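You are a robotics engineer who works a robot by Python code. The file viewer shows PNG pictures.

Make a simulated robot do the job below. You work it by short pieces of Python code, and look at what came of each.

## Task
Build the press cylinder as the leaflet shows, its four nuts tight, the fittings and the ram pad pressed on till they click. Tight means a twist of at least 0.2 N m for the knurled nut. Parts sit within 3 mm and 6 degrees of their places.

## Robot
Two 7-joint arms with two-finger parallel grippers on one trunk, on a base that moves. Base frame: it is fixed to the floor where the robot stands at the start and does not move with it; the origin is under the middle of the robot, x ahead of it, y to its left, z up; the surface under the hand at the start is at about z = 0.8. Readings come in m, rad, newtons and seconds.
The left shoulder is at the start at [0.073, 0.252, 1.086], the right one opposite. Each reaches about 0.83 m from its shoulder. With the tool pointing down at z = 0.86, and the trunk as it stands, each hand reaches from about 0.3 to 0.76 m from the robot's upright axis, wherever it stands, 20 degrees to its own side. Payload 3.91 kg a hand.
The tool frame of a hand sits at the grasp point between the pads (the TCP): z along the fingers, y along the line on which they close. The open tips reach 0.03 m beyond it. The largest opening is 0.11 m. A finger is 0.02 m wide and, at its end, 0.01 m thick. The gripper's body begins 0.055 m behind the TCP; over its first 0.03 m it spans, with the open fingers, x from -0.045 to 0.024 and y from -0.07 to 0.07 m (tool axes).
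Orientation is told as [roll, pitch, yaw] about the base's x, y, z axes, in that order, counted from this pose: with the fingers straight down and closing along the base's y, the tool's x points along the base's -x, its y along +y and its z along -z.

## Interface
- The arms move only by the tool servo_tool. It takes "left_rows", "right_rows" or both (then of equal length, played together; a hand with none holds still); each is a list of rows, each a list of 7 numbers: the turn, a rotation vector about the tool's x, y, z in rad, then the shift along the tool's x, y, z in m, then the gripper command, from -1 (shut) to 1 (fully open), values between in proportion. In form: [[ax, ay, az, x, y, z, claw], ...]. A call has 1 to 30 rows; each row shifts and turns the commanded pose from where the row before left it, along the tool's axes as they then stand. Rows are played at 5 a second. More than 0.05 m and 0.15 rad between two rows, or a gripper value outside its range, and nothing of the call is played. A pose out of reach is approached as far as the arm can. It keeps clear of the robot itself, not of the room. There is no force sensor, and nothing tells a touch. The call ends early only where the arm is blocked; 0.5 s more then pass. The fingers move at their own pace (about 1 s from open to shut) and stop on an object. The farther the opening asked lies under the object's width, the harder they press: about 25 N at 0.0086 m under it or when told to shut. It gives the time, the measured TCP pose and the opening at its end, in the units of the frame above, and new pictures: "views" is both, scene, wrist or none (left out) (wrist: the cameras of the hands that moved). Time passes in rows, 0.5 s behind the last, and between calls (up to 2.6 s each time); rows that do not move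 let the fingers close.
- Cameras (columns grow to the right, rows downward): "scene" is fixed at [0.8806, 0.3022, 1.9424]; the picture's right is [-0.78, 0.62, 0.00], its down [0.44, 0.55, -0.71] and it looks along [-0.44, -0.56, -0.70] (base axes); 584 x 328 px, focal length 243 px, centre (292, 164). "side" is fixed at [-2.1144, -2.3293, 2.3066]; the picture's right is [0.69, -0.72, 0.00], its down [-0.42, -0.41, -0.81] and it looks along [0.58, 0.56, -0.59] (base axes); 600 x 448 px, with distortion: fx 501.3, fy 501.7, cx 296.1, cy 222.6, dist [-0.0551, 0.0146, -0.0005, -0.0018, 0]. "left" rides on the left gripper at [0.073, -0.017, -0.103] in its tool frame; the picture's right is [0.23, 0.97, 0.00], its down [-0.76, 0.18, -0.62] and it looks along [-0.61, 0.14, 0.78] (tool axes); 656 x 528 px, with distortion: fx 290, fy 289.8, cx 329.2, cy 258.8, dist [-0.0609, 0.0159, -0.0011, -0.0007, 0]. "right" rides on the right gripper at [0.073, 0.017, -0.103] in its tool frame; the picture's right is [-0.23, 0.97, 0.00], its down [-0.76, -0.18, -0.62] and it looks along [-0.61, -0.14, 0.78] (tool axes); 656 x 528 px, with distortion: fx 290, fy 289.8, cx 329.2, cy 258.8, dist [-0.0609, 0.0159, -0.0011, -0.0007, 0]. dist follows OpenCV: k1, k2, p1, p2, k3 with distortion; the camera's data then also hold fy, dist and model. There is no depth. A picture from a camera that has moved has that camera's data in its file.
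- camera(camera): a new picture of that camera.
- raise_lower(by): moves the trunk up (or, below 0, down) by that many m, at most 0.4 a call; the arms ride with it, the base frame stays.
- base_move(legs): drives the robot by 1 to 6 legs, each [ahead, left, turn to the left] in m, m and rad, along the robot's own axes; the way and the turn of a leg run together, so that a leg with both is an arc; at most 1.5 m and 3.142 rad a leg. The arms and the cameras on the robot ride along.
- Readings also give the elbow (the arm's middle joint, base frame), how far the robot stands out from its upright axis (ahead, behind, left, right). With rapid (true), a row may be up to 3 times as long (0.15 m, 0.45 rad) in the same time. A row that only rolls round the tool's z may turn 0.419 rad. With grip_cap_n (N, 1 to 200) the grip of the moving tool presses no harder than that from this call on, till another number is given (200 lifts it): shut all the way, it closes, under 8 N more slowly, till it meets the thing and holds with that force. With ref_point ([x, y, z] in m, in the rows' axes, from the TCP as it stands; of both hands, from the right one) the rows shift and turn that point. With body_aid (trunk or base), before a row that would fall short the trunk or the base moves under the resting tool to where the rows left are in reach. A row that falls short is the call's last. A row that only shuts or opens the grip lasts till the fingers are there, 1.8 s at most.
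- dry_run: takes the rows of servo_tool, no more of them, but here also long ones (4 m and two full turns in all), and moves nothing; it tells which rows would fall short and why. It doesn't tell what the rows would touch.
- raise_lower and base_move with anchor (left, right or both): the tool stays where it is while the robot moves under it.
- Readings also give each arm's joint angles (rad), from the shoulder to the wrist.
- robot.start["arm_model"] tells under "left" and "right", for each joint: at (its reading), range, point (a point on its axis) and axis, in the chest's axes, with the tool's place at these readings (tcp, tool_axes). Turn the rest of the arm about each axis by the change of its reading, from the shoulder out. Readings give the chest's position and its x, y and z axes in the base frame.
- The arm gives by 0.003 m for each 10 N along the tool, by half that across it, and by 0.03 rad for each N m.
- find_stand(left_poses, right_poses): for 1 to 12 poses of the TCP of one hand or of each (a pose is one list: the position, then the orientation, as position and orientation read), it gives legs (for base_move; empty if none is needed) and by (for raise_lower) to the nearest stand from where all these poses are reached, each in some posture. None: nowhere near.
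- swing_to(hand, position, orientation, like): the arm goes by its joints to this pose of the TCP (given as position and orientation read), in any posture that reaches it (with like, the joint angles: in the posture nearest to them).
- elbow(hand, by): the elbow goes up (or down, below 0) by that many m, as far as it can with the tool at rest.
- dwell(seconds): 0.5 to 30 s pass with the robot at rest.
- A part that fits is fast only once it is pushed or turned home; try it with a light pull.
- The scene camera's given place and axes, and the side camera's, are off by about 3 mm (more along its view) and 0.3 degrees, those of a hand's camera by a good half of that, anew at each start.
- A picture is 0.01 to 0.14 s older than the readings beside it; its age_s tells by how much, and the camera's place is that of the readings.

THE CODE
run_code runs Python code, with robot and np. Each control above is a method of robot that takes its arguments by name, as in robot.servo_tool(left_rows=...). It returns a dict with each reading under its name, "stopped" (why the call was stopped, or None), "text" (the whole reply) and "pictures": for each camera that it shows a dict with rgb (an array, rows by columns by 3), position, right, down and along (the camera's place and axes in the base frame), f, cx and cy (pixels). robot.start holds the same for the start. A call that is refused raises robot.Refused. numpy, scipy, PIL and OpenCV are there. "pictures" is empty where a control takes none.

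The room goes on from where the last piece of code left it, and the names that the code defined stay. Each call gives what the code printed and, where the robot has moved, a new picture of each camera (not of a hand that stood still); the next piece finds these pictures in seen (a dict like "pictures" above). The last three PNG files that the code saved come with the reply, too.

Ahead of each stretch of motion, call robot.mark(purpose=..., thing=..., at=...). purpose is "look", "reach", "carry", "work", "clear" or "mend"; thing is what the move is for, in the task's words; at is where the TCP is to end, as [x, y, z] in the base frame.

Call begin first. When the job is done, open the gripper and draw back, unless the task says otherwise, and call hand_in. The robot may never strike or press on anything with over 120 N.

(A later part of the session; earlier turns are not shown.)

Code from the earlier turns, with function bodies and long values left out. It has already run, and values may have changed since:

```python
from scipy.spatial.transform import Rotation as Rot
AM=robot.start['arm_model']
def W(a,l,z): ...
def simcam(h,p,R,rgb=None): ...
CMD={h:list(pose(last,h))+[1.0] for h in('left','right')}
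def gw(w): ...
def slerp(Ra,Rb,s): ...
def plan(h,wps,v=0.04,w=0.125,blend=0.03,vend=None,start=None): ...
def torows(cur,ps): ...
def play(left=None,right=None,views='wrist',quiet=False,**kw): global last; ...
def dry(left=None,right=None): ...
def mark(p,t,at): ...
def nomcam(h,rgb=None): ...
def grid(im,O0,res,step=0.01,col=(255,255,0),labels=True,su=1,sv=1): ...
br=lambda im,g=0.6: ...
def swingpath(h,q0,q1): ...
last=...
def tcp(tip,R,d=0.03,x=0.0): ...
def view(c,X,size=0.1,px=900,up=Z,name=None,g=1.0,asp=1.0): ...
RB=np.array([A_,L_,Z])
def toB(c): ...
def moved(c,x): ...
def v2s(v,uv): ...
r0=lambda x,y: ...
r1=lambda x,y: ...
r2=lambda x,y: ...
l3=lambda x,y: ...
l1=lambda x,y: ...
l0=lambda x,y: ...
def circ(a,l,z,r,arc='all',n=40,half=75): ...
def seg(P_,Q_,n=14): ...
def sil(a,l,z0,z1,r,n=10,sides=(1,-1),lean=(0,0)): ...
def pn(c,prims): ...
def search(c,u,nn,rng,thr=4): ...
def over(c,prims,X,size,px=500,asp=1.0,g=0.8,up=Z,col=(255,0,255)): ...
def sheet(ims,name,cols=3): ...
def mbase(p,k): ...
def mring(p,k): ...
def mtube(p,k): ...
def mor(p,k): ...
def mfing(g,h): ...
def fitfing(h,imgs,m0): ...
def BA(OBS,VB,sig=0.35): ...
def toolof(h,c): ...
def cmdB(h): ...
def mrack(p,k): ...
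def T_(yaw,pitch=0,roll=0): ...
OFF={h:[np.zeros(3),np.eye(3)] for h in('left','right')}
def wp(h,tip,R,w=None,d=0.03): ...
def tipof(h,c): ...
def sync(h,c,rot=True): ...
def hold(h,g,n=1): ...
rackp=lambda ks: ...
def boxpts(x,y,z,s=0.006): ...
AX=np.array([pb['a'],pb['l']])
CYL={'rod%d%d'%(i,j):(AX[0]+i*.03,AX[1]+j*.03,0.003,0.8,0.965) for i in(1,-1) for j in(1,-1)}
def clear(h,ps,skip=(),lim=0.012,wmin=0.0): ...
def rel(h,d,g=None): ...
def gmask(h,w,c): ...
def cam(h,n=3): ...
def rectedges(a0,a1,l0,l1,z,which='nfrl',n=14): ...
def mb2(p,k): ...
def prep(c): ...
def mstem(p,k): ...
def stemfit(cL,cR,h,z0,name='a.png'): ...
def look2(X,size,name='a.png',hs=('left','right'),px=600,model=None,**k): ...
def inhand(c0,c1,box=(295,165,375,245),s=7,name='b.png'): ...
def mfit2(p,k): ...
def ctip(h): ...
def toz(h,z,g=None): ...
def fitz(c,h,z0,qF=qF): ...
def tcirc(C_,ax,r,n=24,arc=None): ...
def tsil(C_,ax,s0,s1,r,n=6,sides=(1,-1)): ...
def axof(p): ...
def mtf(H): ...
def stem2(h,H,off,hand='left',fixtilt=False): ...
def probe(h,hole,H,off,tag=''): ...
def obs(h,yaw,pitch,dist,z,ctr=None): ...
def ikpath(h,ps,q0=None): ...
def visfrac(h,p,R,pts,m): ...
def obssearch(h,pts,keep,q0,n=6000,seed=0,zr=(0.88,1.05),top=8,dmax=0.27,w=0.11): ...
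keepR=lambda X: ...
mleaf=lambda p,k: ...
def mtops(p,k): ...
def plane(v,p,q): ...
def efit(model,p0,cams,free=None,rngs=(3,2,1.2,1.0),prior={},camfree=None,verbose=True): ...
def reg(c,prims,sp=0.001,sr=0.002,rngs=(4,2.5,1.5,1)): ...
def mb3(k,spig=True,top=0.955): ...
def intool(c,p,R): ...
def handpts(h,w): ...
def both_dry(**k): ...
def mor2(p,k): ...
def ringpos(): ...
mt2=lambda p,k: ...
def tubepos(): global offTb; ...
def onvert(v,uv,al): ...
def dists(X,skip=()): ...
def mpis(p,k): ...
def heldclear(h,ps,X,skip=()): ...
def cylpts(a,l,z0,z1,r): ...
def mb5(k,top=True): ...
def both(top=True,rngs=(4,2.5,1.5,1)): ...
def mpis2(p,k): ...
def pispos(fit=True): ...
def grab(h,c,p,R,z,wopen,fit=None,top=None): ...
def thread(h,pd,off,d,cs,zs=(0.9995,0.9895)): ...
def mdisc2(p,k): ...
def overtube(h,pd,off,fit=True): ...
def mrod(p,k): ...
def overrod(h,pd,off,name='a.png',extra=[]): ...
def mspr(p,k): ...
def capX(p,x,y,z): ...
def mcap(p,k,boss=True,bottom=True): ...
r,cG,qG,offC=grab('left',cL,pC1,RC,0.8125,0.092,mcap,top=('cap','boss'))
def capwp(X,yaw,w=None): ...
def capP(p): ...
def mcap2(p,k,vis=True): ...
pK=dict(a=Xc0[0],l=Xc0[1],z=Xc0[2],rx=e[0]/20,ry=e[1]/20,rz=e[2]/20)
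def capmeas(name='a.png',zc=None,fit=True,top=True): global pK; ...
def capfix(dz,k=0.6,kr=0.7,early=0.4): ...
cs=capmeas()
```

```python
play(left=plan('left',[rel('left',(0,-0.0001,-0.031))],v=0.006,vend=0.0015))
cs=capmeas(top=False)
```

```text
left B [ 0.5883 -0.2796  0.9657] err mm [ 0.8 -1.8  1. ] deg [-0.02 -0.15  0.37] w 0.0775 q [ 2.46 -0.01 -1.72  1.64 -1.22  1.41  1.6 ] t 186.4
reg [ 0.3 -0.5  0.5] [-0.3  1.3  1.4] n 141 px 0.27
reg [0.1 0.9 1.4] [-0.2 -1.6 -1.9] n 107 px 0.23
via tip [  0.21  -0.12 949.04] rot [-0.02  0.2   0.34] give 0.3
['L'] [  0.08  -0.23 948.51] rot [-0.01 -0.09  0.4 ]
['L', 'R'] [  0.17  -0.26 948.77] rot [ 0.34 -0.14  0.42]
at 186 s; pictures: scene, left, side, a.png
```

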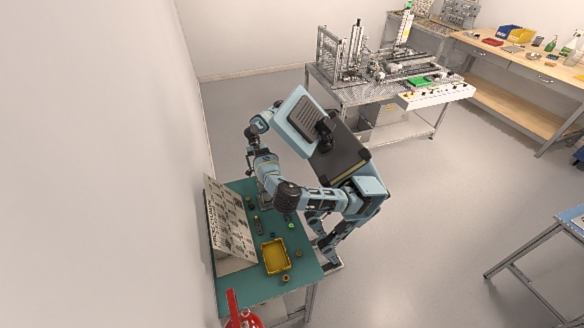

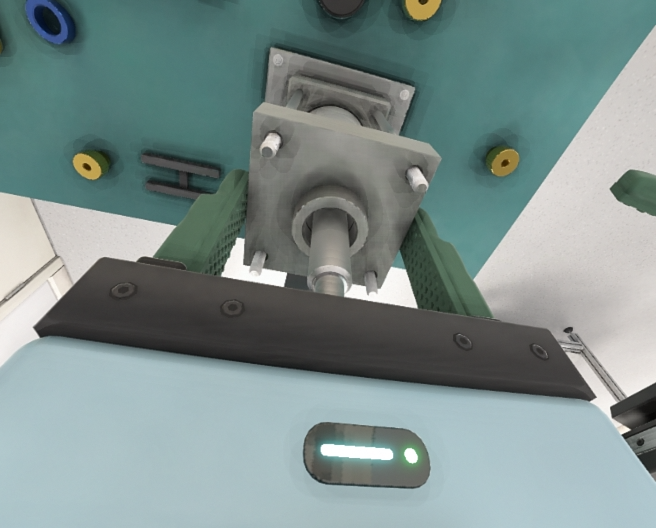

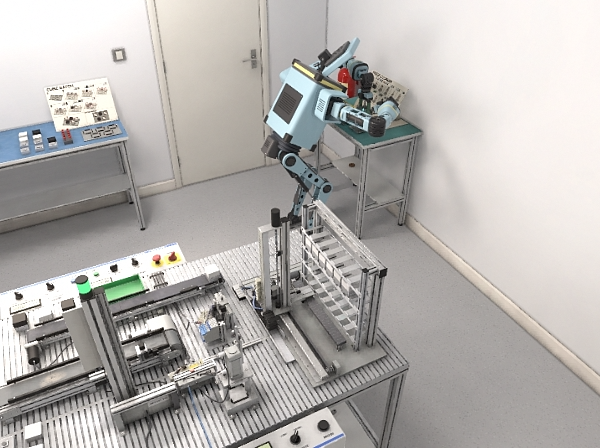

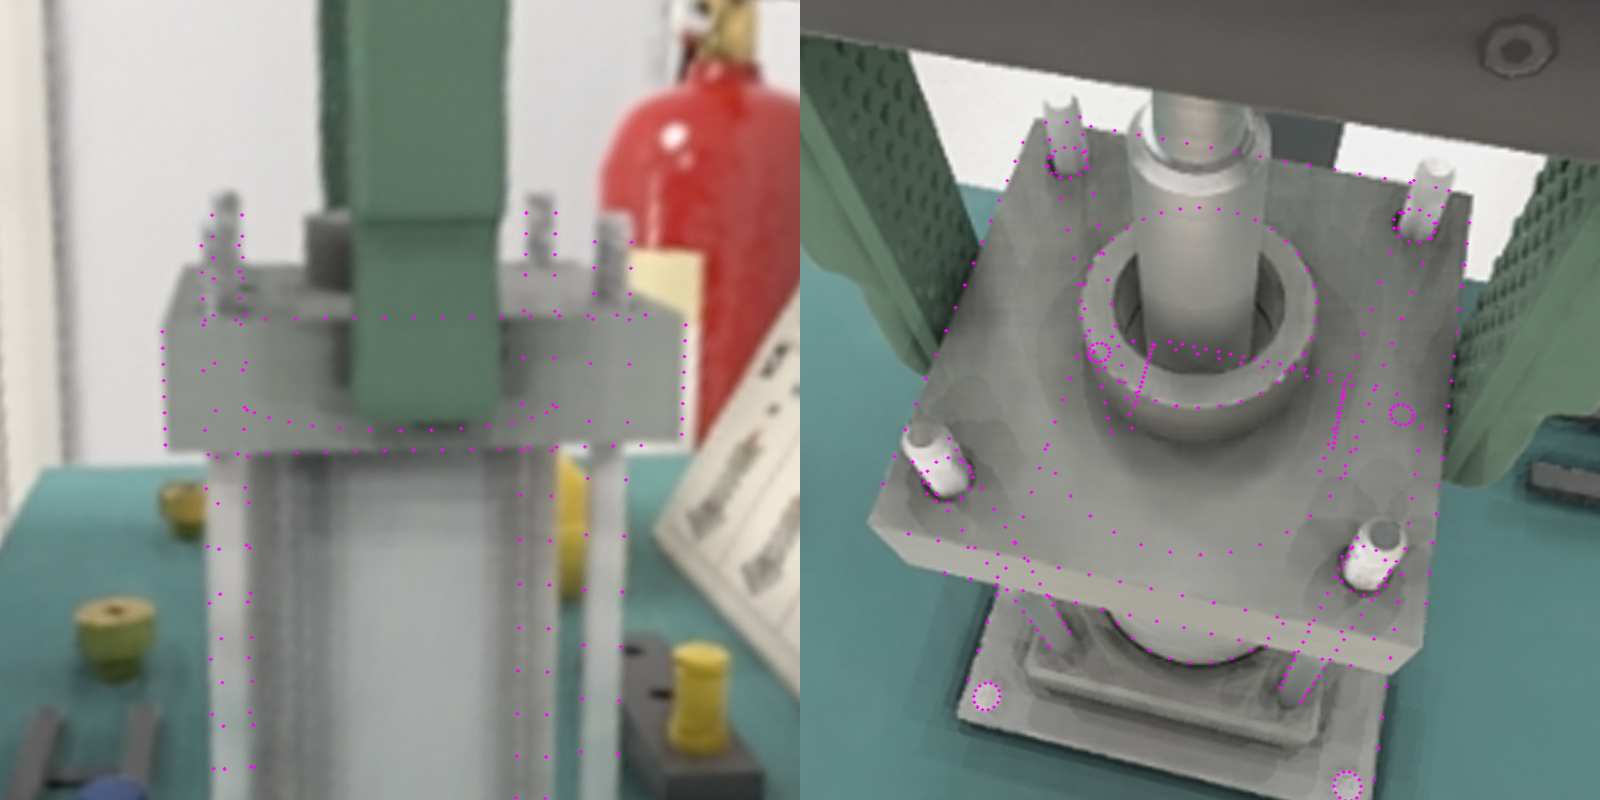

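```python
def mnut(p,k):
    a,l,z=p['a'],p['l'],p['z']
    return [circ(a,l,z,p['ro'],n=32),circ(a,l,z,p['ri'],n=12)]
NUT={}
for n,ks in(('nL1','LR'),('nRN','L')):
    a,l=CYL[n][:2]
    NUT[n],_=efit(mnut,dict(a=a,l=l,z=0.821,ro=0.0125,ri=0.003),{k:cs[k] for k in ks},free=['a','l','ro','ri']+['z']*(len(ks)>1),rngs=(5,3,2,1))
ims=[over(cs[k],mnut(NUT[n],k),(NUT[n]['a'],NUT[n]['l'],0.812),0.05,500) for n,k in(('nL1','L'),('nL1','R'),('nRN','L'))]
ims+=[over(cG,[],(NUT['nL1']['a'],NUT['nL1']['l'],0.812),0.05,500),over(cs['R'],[],(0.532,0.087,0.812),0.05,500),over(cs['R'],[],(NUT['nL1']['a'],NUT['nL1']['l'],0.812),0.05,500)]
sheet(ims,'a.png',3)
print(AM['left']['range'],AM['right']['range'],last['right_joint angles'])
```

```text
a=517.10(0.10) l=-69.67(0.14) ro=11.94(0.06) ri=3.44(0.09) z=820.40(0.14) | med px 0.14
a=606.42(0.07) l=-431.57(0.08) ro=12.09(0.06) ri=3.18(0.10) | med px 0.11
[[-1.15192, 2.96706], [-0.40143, 2.56563], [-2.56563, 2.56563], [0.03491, 2.51327], [-2.86234, 2.86234], [-2.00713, 2.00713], [-3.00197, 3.00197]] [[-1.15192, 2.96706], [-0.40143, 2.56563], [-2.56563, 2.56563], [0.03491, 2.51327], [-2.86234, 2.86234], [-2.00713, 2.00713], [-3.00197, 3.00197]] [1.843, 1.367, -1.272, 2.168, 2.316, -0.995, -1.005]
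at 186 s; pictures: a.png
```

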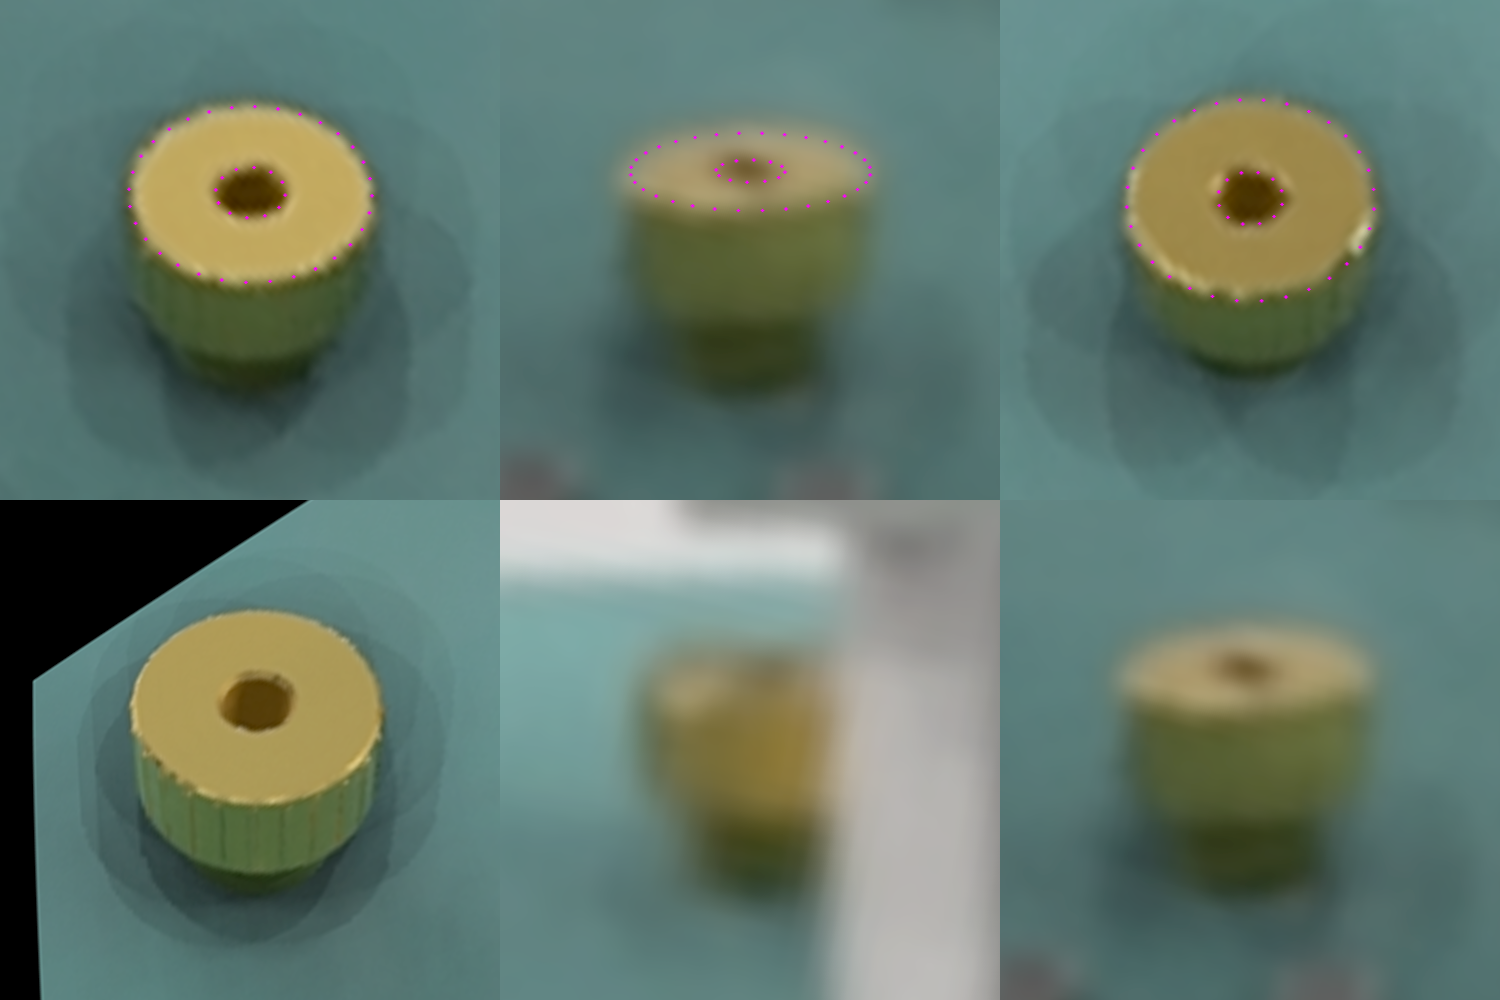

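```python
ZC=0.9490
RODS={'FL':AX+np.array([-.03,.03]),'BL':AX+np.array([.03,.03]),'FR':AX+np.array([-.03,-.03]),'BR':AX+np.array([.03,-.03])}
CYL['capIn']=(AX[0],AX[1],0.056,0.928,ZC);CYL['bossIn']=(AX[0],AX[1],0.017,0.94,0.961)
CYL['pisIn']=(AX[0],AX[1],0.008,0.8,0.995);CYL['pisTop']=(AX[0],AX[1],0.005,0.8,1.008)
for n in NUT: CYL[n]=(NUT[n]['a'],NUT[n]['l'],0.013,0.8,0.821)
a,l=CYL['nL1'][:2];Y=240
wps=[rel('left',(0,0,0.02),gw(0.092)),wp('left',(AX[0]-0.002,AX[1],1.022),T_(180)),wp('left',(0.565,-0.19,1.022),T_(200),0.08),wp('left',(a+0.005,l-0.02,0.93),T_(230),0.045),wp('left',(a,l,0.842),T_(Y),0.04)]
st=[CMD['left'][0],CMD['left'][1],gw(0.092)]
ps=plan('left',wps,v=0.045,start=st)
clear('left',ps,skip=('capIn',),wmin=0.0);dry(left=ps);print(len(ps),ikpath('left',ps))
ps2=plan('left',[wp('left',(a,l,0.812),T_(Y)),wp('left',(a,l,0.98),T_(Y)),wp('left',(*RODS['FL'],0.975),T_(Y))],start=ps[-1]);print(ikpath('left',ps+ps2[:3]),ikpath('left',ps+ps2));dry(left=ps+ps2)
```

```text
near: {'fing-pisIn': 6.6, 'fing-bossIn': -2.1, 'fing-pisTop': 9.5}
dry 13 every row is in reach
13 (array([ 2.5 ,  0.55, -2.07,  2.38, -1.53,  1.14,  2.78]), np.float64(0.0))
(array([ 2.56,  0.57, -2.02,  2.38, -1.43,  1.18,  2.75]), np.float64(0.0001)) (array([ 2.66,  0.07, -1.78,  1.8 , -1.05,  1.32,  2.65]), np.float64(0.0002))
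dry 25 every row is in reach
at 186 s; pictures: scene, side
```

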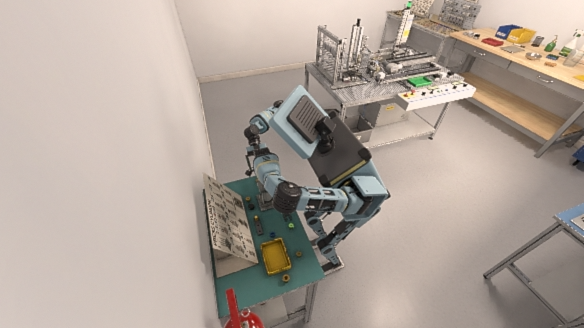

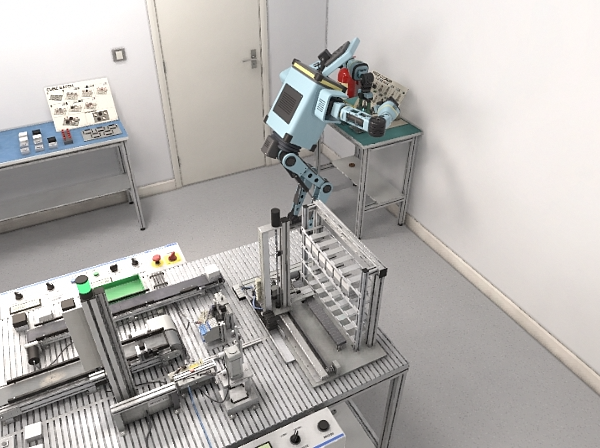

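```python
mark('clear','cap',W(AX[0],AX[1],1.055))
ps=[st]+plan('left',[rel('left',(0,0,0.02),gw(0.092)),wp('left',(AX[0]-0.002,AX[1],1.028),T_(180))],v=0.04,vend=0.03,start=st)
play(left=ps,views='none',quiet=True)
mark('reach','knurled nut',W(a,l,0.8115+0.03))
ps=plan('left',[wp('left',(0.565,-0.19,1.028),T_(200),0.08),wp('left',(a+0.005,l-0.02,0.93),T_(230),0.045),wp('left',(a,l,0.842),T_(Y),0.04)],v=0.045)
clear('left',ps);play(left=ps)
cL=cam('left')
pN,_=efit(mnut,dict(NUT['nL1'],z=0.8205),{'L':cL},free=['a','l','ro','ri'],rngs=(6,4,2,1))
sheet([over(cL,mnut(pN,'L'),(pN['a'],pN['l'],0.815),0.06,700)],'a.png',1)
```

```text
near: {}
left B [ 0.5167 -0.0703  0.8685] err mm [-0.6 -0.8 -1.7] deg [-0.36 -0.    0.07] w 0.0394 q [ 2.5   0.55 -2.08  2.38 -1.53  1.13  2.79] t 191.0
a=516.57(0.06) l=-70.38(0.05) ro=11.98(0.04) ri=3.52(0.07) | med px 0.14
at 191 s; pictures: scene, left, side, a.png
```

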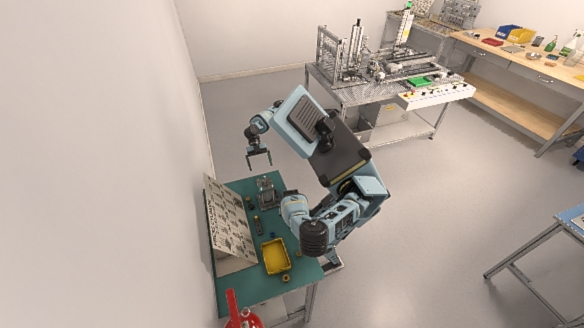

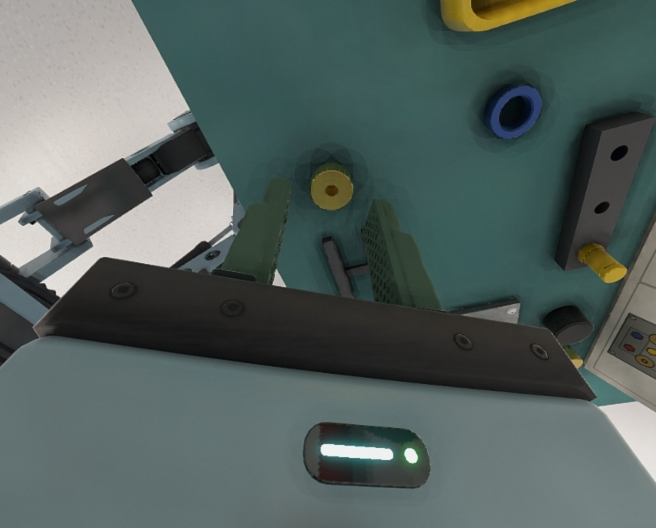

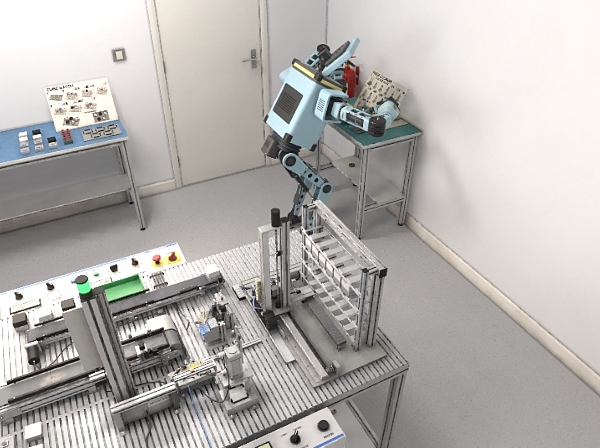

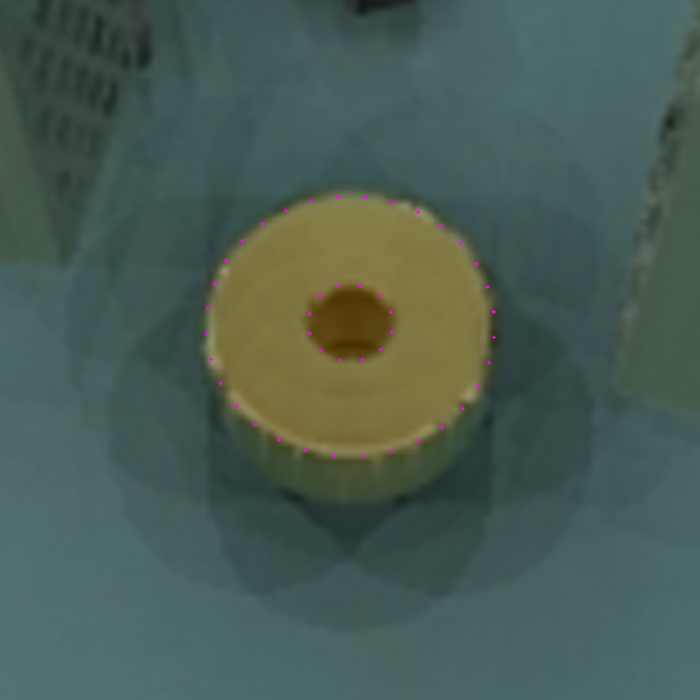

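```python
r,cG,qN,offN=grab('left',cL,pN,T_(Y),0.8112,0.034,mnut,top=('nL1',))
qN2,_=efit(mnut,qN,{'L':cG},free=['a','l','z'],rngs=(2,1.5,1))
tG,RG=tipof('left',cG)
for q in(qN,qN2): print('nut in tool',np.round(1e3*RG.T@(np.array([q[k] for k in 'alz'])-tG),2))
print(np.round(RG[:,2],4))
sheet([over(cG,mnut(qN,'L'),(qN['a'],qN['l'],0.815),0.06,700)],'a.png',1)
```

```text
left tip [515.43 -70.21 839.03] off mm [1.74 0.68 1.18] rot deg [ 0.31 -0.07 -0.1 ]
near: {'fing-table': 11.6}
left B [ 0.5197 -0.0714  0.8424] err mm [ 1.4 -1.7  0. ] deg [-0.61 -0.09  0.04] w 0.0227 q [ 2.44  0.52 -2.12  2.36 -1.63  1.1   2.82] t 192.7
a=519.33(0.07) l=-71.93(0.06) | med px 0.18
tip [519.2 -71.9 812.5] off [0.09 0.01 7.97]
a=519.50(0.09) l=-71.25(0.26) z=821.79(0.47) | med px 0.11
nut in tool [ 0.03  0.12 -7.97]
nut in tool [ 0.7  -0.06 -9.27]
[ 0.0039 -0.0057 -1.    ]
at 193 s; pictures: scene, left, side, a.png
```

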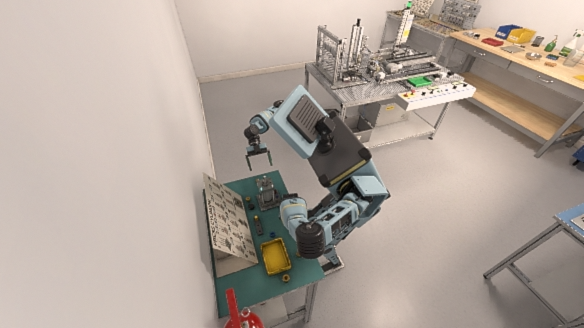

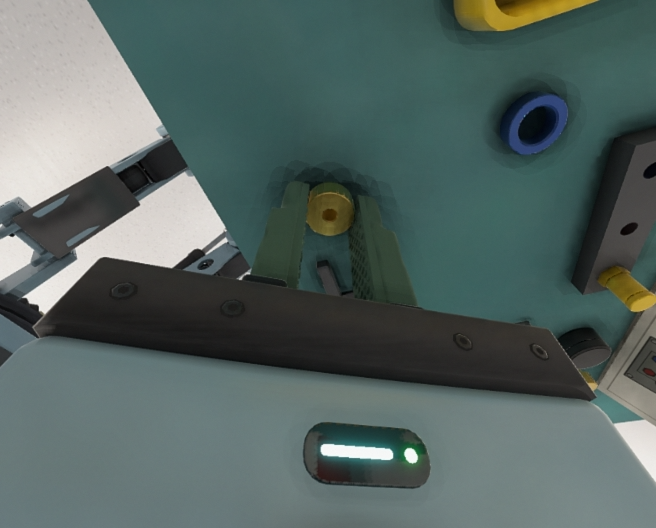

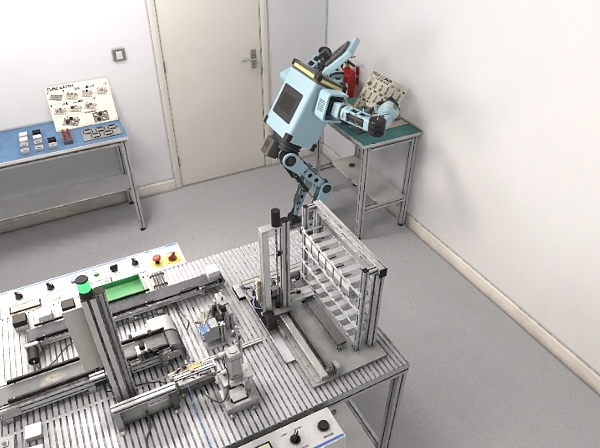

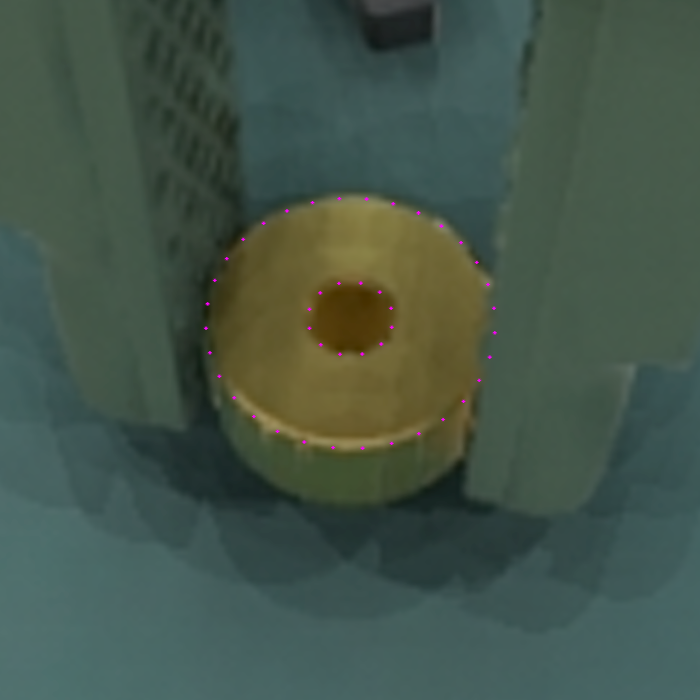

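```python
del CYL['nL1']
OFF['left']=[np.array([0.3,0.0,-0.3])*1e-3,np.eye(3)]
P=RODS['FL'];YT=250
mark('carry','knurled nut',W(*P,0.972+0.03))
wps=[rel('left',(0,0,0.03)),wp('left',(0.53,-0.13,0.95),T_(243)),wp('left',(0.548,-0.20,0.997),T_(247)),wp('left',(*P,0.995),T_(YT)),wp('left',(*P,0.9805),T_(YT))]
ps=plan('left',wps,v=0.04,vend=0.004,blend=0.025)
Xn=np.vstack([cylpts(0,0,0.022,0.034,0.0125),cylpts(0,0,0.034,0.043,0.0075)])
heldclear('left',ps,Xn)
if both_dry(left=ps,wmin={'left':0.024}):
    play(left=ps)
    cs=both(False)
    t,Rt=tipof('left',cs['L']);print(np.round((t-np.r_[P,0])*1e3,2),np.round(Rt[:,2],4))
    sheet([over(cs[k],mcap2(pK,k)+mb5(k,False),(P[0],P[1],0.965),0.12,800) for k in cs],'a.png',2)
```

```text
held near: {'rod-11': 5.1}
near: {'fing-pisIn': 10.3, 'fing-pisTop': 8.9}
dry 12 every row is in reach
left B [ 0.5594 -0.2486  1.0093] err mm [ 1.  -1.1 -0.9] deg [ 0.02  0.05 -0.14] w 0.0227 q [ 2.66  0.08 -1.77  1.78 -1.04  1.33  2.82] t 195.5
reg [ 0.2 -0.4  0.5] [-0.7  1.3  1. ] n 138 px 0.31
reg [-0.   0.8  1. ] [ 0.   0.1 -1.8] n 139 px 0.18
[  0.46   0.52 981.27] [-0.0007  0.0006 -1.    ]
at 196 s; pictures: scene, left, side, a.png
```

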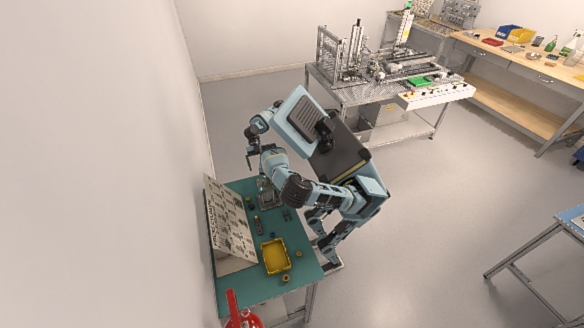

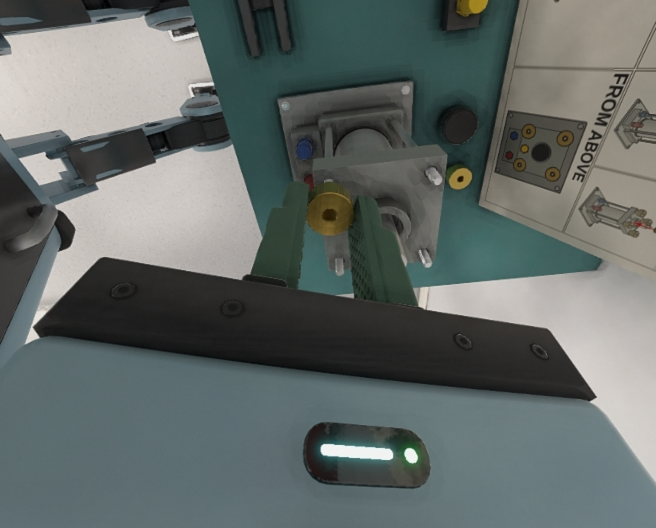

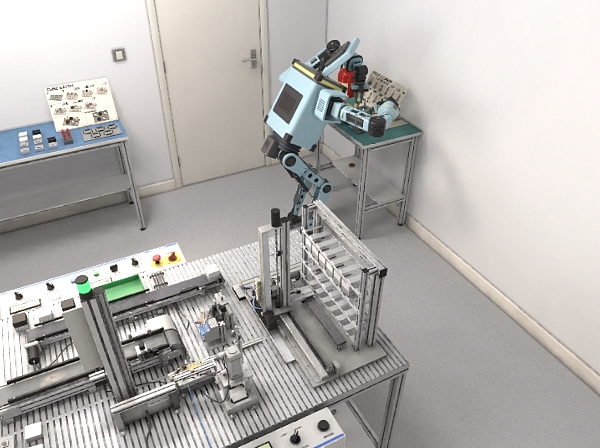

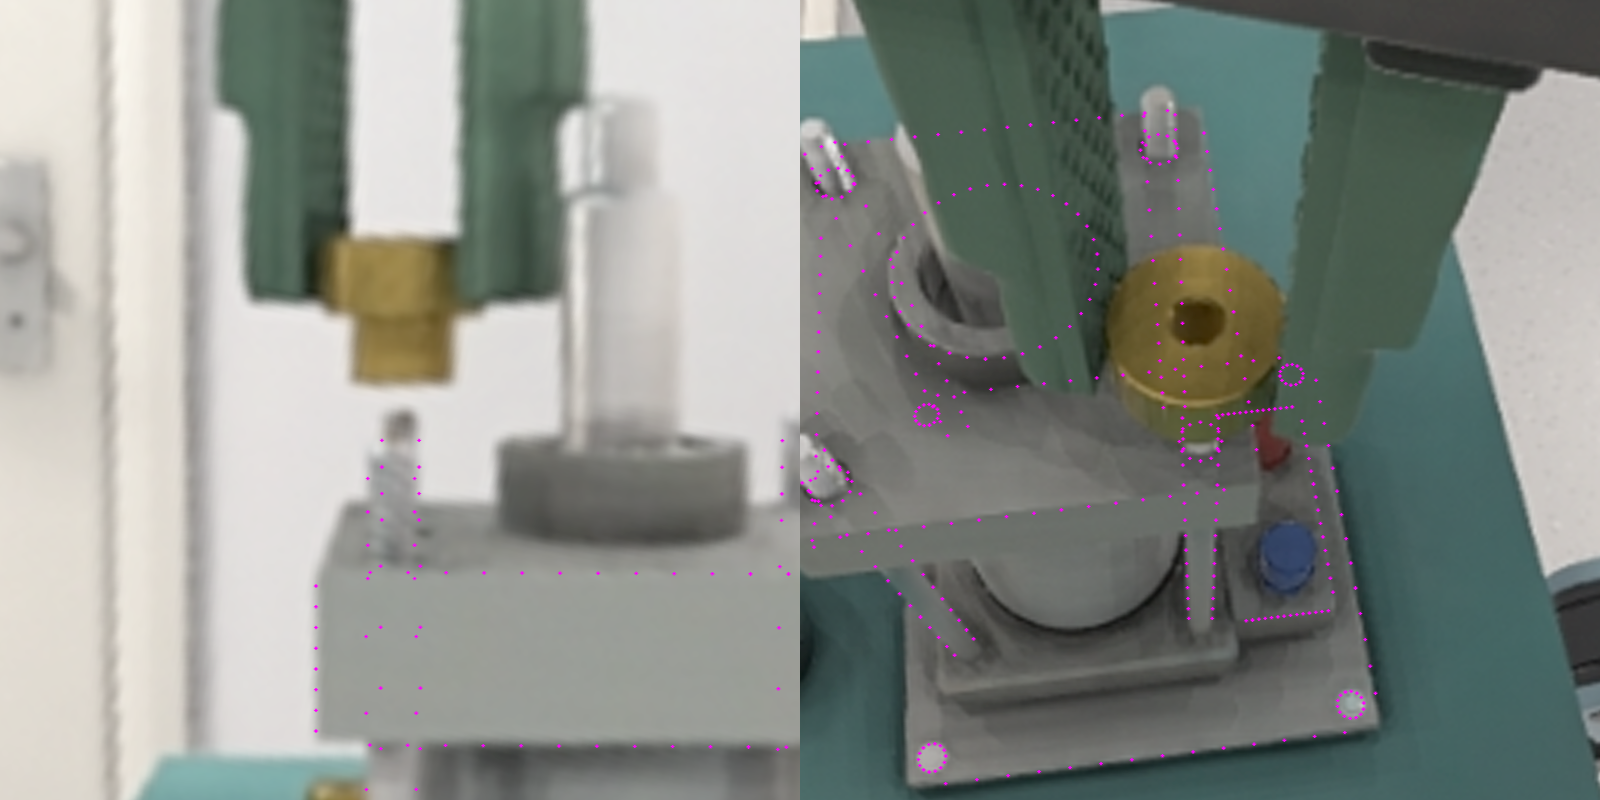

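```python
OCC=[(AX[0],AX[1],0.0278,0.835,0.929),(AX[0],AX[1],0.0166,0.949,0.9606),(AX[0],AX[1],0.0078,0.949,0.995),(AX[0],AX[1],0.0048,0.99,1.008)]
def hidden(o,X,extra=()):
    D=X-o;L=np.linalg.norm(D,axis=1);s=(1-np.r_[np.arange(0.002,0.03,0.001),np.arange(0.03,0.2,0.002)][None]/L[:,None]);Pn=o+D[:,None]*s[...,None];ok=s>0
    m=(np.abs(Pn[...,0]-AX[0])<0.0386)&(np.abs(Pn[...,1]-AX[1])<0.0386)&(Pn[...,2]>0.9293)&(Pn[...,2]<ZC-0.0005)
    for a,l,r,z0,z1 in list(OCC)+list(extra): m|=(np.hypot(Pn[...,0]-a,Pn[...,1]-l)<r)&(Pn[...,2]>z0)&(Pn[...,2]<z1)
    return (m&ok).any(1)
def visible(prims,c0,extra=()):
    X=np.vstack([p(c0)[0] for p in prims]);T=np.vstack([p(c0)[1] for p in prims]);k=~hidden(c0['position'],X,extra)
    return [lambda c:(X[k],T[k])]
def mcap3(p):
    C_,R=capP(p);w=0.0389;P=lambda x,y,z:C_+R@np.array([x,y,z]);cor=[(w,w),(w,-w),(-w,-w),(-w,w)];out=[]
    for i in range(4):
        A,Bq=cor[i],cor[(i+1)%4];out+=[seg(P(*A,0),P(*Bq,0),18),seg(P(*A,-0.02),P(*Bq,-0.02),18),seg(P(*A,0),P(*A,-0.02),6)]
    return out+[tcirc(P(0,0,0.0119),R[:,2],0.0169,36),tsil(C_,R[:,2],0.002,0.011,0.0169,5)]
def mb6(c,extra=(),cap=True):
    return visible(mb5('L',False)+(mcap3(pK) if cap else []),c,extra)
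def reg2(h,extra=(),cap=True,rngs=(4,2.5,1.5,1),c=None):
    c=c or cam(h);return reg(c,mb6(c,extra,cap),rngs=rngs)
nutocc=lambda X:[(X[0],X[1],0.014,X[2]-0.012,X[2]),(X[0],X[1],0.009,X[2]-0.021,X[2])]
def mnut3(p,k,own='L'):
    a,l,z=p['a'],p['l'],p['z']
    if k==own: return [circ(a,l,z,0.012,'near',half=65),circ(a,l,z,0.012,'far',half=65),circ(a,l,z,0.0035,n=12),circ(a,l,z-p['hk'],0.0123,'near',half=50)]
    return [sil(a,l,z-p['H']+0.001,z-p['hk']-0.002,p['rc'],n=8),circ(a,l,z-p['H'],p['rc'],'near',half=60),circ(a,l,z,0.012,'near',half=30,n=16)]
g=t+[0,0,0.008];ex=nutocc(g)
c0={k:reg2(h,ex,cap=False) for k,h in(('L','left'),('R','right'))}
def capfit(cs,ex):
    VM={}
    for k,c in cs.items():
        X=np.vstack([p(c)[0] for p in mcap3(pK)]);VM[k]=~hidden(c['position'],X,ex)
    def m(p,k):
        pr=mcap3(p)
        return [lambda c:(np.vstack([f(c)[0] for f in pr])[VM[k]],np.vstack([f(c)[1] for f in pr])[VM[k]])]
    q,_=efit(m,pK,cs,rngs=(2,1.5,1),prior=dict(rx=5e-4,ry=5e-4,rz=5e-4),verbose=False)
    print('cap',np.round([(q['a']-AX[0])*1e3,(q['l']-AX[1])*1e3,q['z']*1e3],2),'rot',np.round(np.degrees([q[k]*20 for k in('rx','ry','rz')]),2));return q
pK=capfit(c0,ex)
cs={k:reg2(h,ex) for k,h in(('L','left'),('R','right'))}
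pn3,_=efit(mnut3,dict(a=g[0],l=g[1],z=g[2],hk=0.012,H=0.021,rc=0.0075),cs,rngs=(3,2,1.5,1))
t,Rt=tipof('left',cs['L']);X=np.array([pn3[k] for k in 'alz']);print('nut-rod',np.round((X[:2]-P)*1e3,2),'tip-rod',np.round((t-np.r_[P,0])*1e3,2),'in tool',np.round(Rt.T@(X-t)*1e3,2))
sheet([over(cs[k],mnut3(pn3,k)+mb6(cs[k],ex),(P[0],P[1],0.965),0.1,800) for k in cs],'a.png',2)
```

```text
reg [-0.2  0.8  1. ] [-0.2 -0.3 -1.6] n 117 px 0.17
reg [ 0.3 -0.4  0.5] [-0.4  1.2  1.6] n 117 px 0.29
cap [  0.44  -0.61 949.06] rot [ 0.33 -0.31  0.2 ]
reg [-0.   0.7  0.7] [ 0.1  0.  -2.1] n 203 px 0.18
reg [ 0.3 -0.9  0.2] [1.2 1.8 1.2] n 233 px 0.25
a=558.58(0.06) l=-246.72(0.08) z=989.38(0.11) hk=10.60(0.20) H=21.64(0.14) rc=7.70(0.09) | med px 0.10
nut-rod [0.51 0.76] tip-rod [  0.46   0.48 980.98] in tool [ 0.29 -0.06 -8.4 ]
at 196 s; pictures: a.png
```

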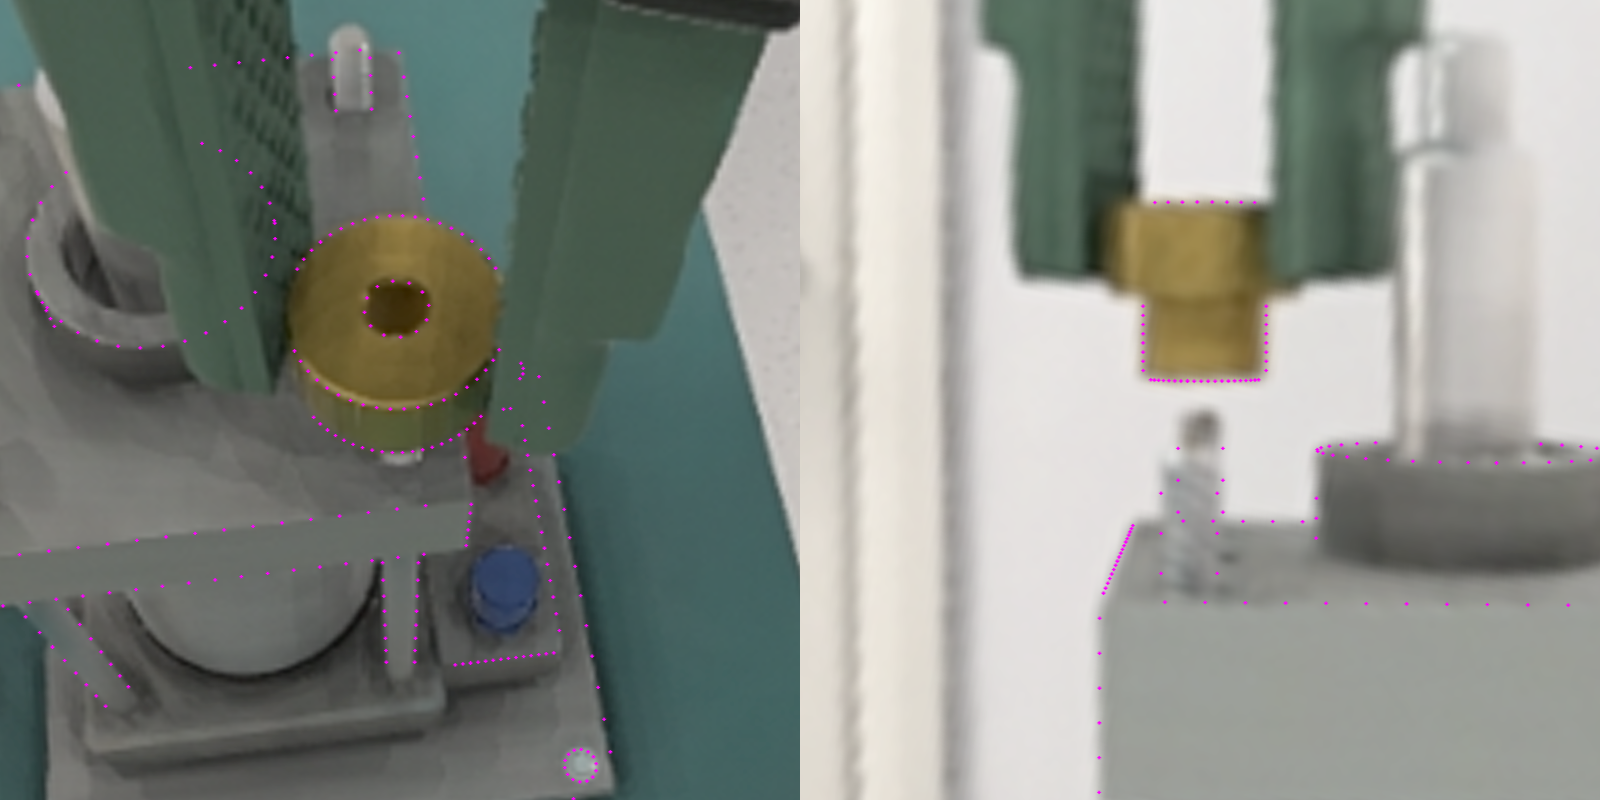

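```python
NP=dict(hk=0.0106,H=0.0215,rc=0.0077)
DONEN=[]
def nutmeas(h,P,dep,obs=True,name='a.png',show=True,extra=[]):
    K=h[0].upper();o='right' if h=='left' else 'left'
    g=np.r_[P,ctip(h)[2]+dep];ex=nutocc(g)+DONEN
    cs={K:reg2(h,ex)}
    if obs: cs[o[0].upper()]=reg2(o,ex)
    t,Rt=tipof(h,cs[K]);g=t-Rt[:,2]*dep;m=lambda p,k:mnut3(p,k,K)
    q,_=efit(m,dict(NP,a=g[0],l=g[1],z=g[2]),cs,free=['a','l','z'],rngs=(3,2,1.5,1),prior=dict(z=0.002),verbose=False)
    X=np.array([q[k] for k in 'alz']);yaw=np.degrees(np.arctan2(-Rt[1,0],-Rt[0,0]));Rc=cmdB(h)[1];yc=np.degrees(np.arctan2(-Rc[1,0],-Rc[0,0]))
    print('nut-rod',np.round((X[:2]-P)*1e3,2),'gap %.2f'%((X[2]-NP['H']-ZC)*1e3),'| tip-rod',np.round((t-np.r_[P,0])*1e3,2),'in tool',np.round(Rt.T@(X-t)*1e3,2),'give %.1f'%((t[2]-ctip(h)[2])*1e3),'yaw %.2f lag %.2f'%(yaw,(yaw-yc+180)%360-180),'tilt',np.round(np.degrees(Rt[:2,2]),2))
    ims=[over(cs[k],m(q,k),(P[0],P[1],0.963),0.07,560) for k in cs]
    if show: sheet(extra+ims,name,3)
    return X,t,cs,ims
sync('left',cs['L'],rot=False)
play(left=plan('left',[rel('left',(-0.0003,-0.0006,-0.002)),rel('left',(-0.0003,-0.0006,-0.008))],v=0.003,vend=0.002,blend=0.0005))
X,t,cs,_=nutmeas('left',P,0.0084)
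```

```text
left tip [ 558.53 -247.01  980.98] off mm [-0.16 -0.48 -0.78] rot deg [-0.04 -0.03  0.03]
left B [ 0.5586 -0.2496  1.0025] err mm [ 0.5 -1.5  0.3] deg [-0.02 -0.05 -0.14] w 0.0227 q [ 2.65  0.07 -1.78  1.79 -1.06  1.32  2.83] t 196.6
reg [-0.4  1.1  0.8] [ 3.1  1.3 -1.6] n 208 px 0.18
reg [ 0.2 -1.   0.4] [0.7 1.6 1. ] n 230 px 0.24
nut-rod [ 0.4  -0.51] gap 11.24 | tip-rod [  0.46  -0.71 973.49] in tool [ 0.16 -0.12 -8.26] give 0.5 yaw -110.06 lag -0.06 tilt [-0.01 -0.02]
at 197 s; pictures: scene, left, side, a.png
```

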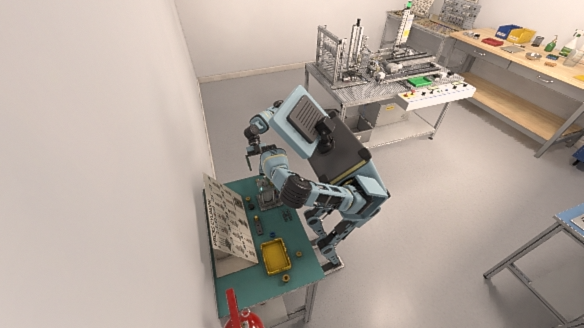

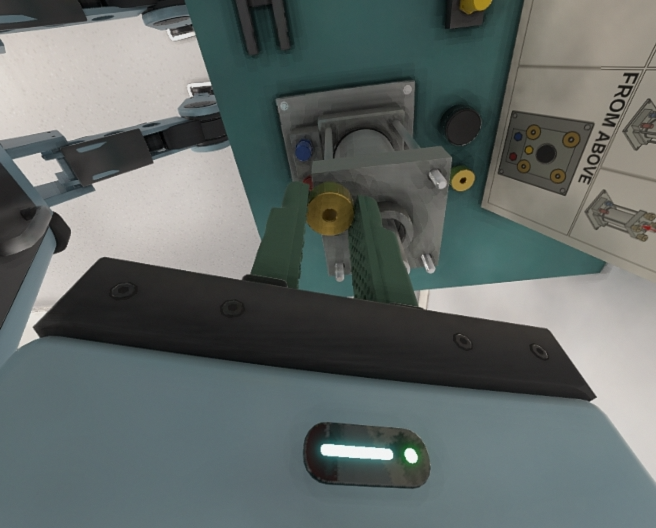

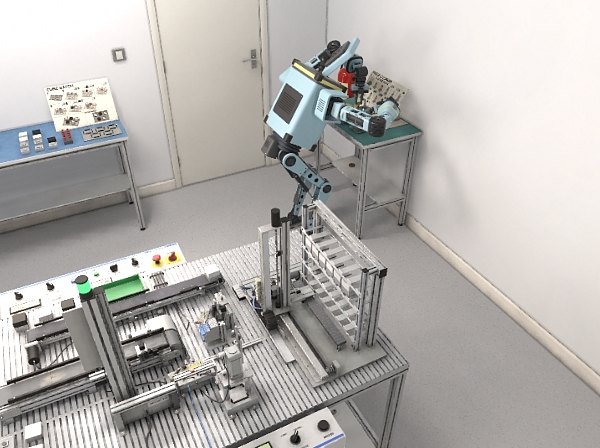

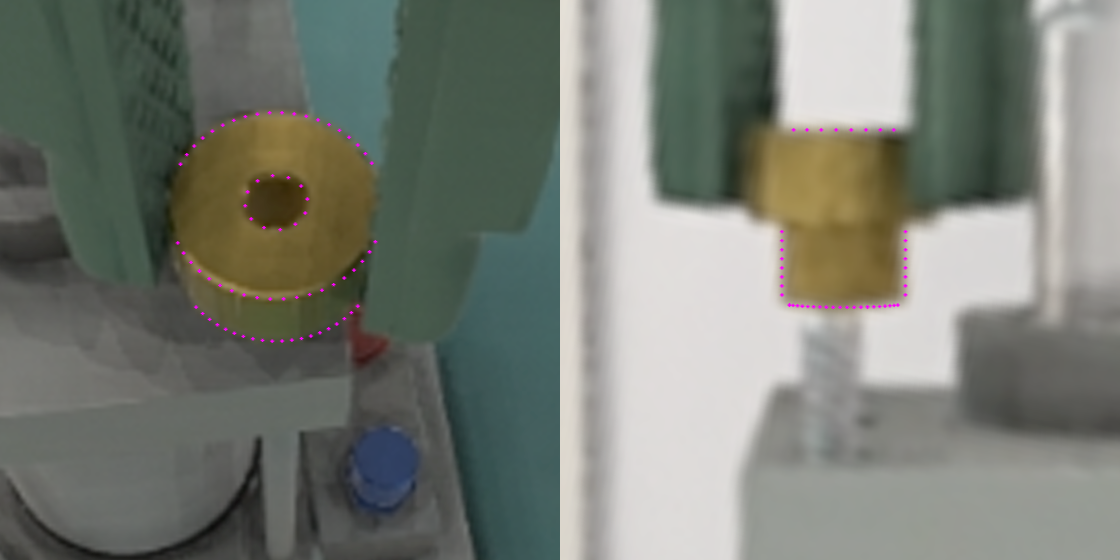

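```python
play(left=plan('left',[rel('left',(0,0.0001,-0.005))],v=0.003,vend=0.002))
X,t,cs,im1=nutmeas('left',P,0.0083)
if t[2]-ctip('left')[2]<0.0012:
    play(left=plan('left',[rel('left',(0,0,-0.003))],v=0.003,vend=0.002))
    X,t,cs,_=nutmeas('left',P,0.0083,extra=im1[1:])
```

```text
left B [ 0.558  -0.249   0.9973] err mm [-0.1 -1.1  0.1] deg [ 0.02  0.05 -0.14] w 0.0227 q [ 2.65  0.07 -1.78  1.8  -1.07  1.31  2.83] t 197.4
reg [0.8 1.5 0.5] [ 2.2 -0.6 -3.3] n 201 px 0.19
reg [ 0.3 -1.   0.3] [1.1 1.6 1.3] n 230 px 0.25
nut-rod [-0.22 -0.15] gap 6.30 | tip-rod [ -0.22  -0.35 968.41] in tool [ 0.19 -0.07 -8.39] give 0.4 yaw -110.02 lag -0.02 tilt [-0.01  0.02]
left B [ 0.5579 -0.2496  0.9965] err mm [-0.2 -1.6  2.3] deg [-0.13 -0.2  -0.03] w 0.0227 q [ 2.65  0.07 -1.78  1.8  -1.07  1.3   2.84] t 197.9
reg [-0.2  1.3  0.6] [ 2.   1.8 -2.8] n 199 px 0.17
reg [ 0.4 -1.   0.4] [1.2 1.6 1.4] n 237 px 0.24
nut-rod [-0.12 -0.03] gap 4.50 | tip-rod [ -0.09  -0.28 966.8 ] in tool [ 0.22 -0.09 -8.2 ] give 1.8 yaw -109.98 lag 0.02 tilt [ 0.12 -0.06]
at 198 s; pictures: scene, left, side, a.png
```

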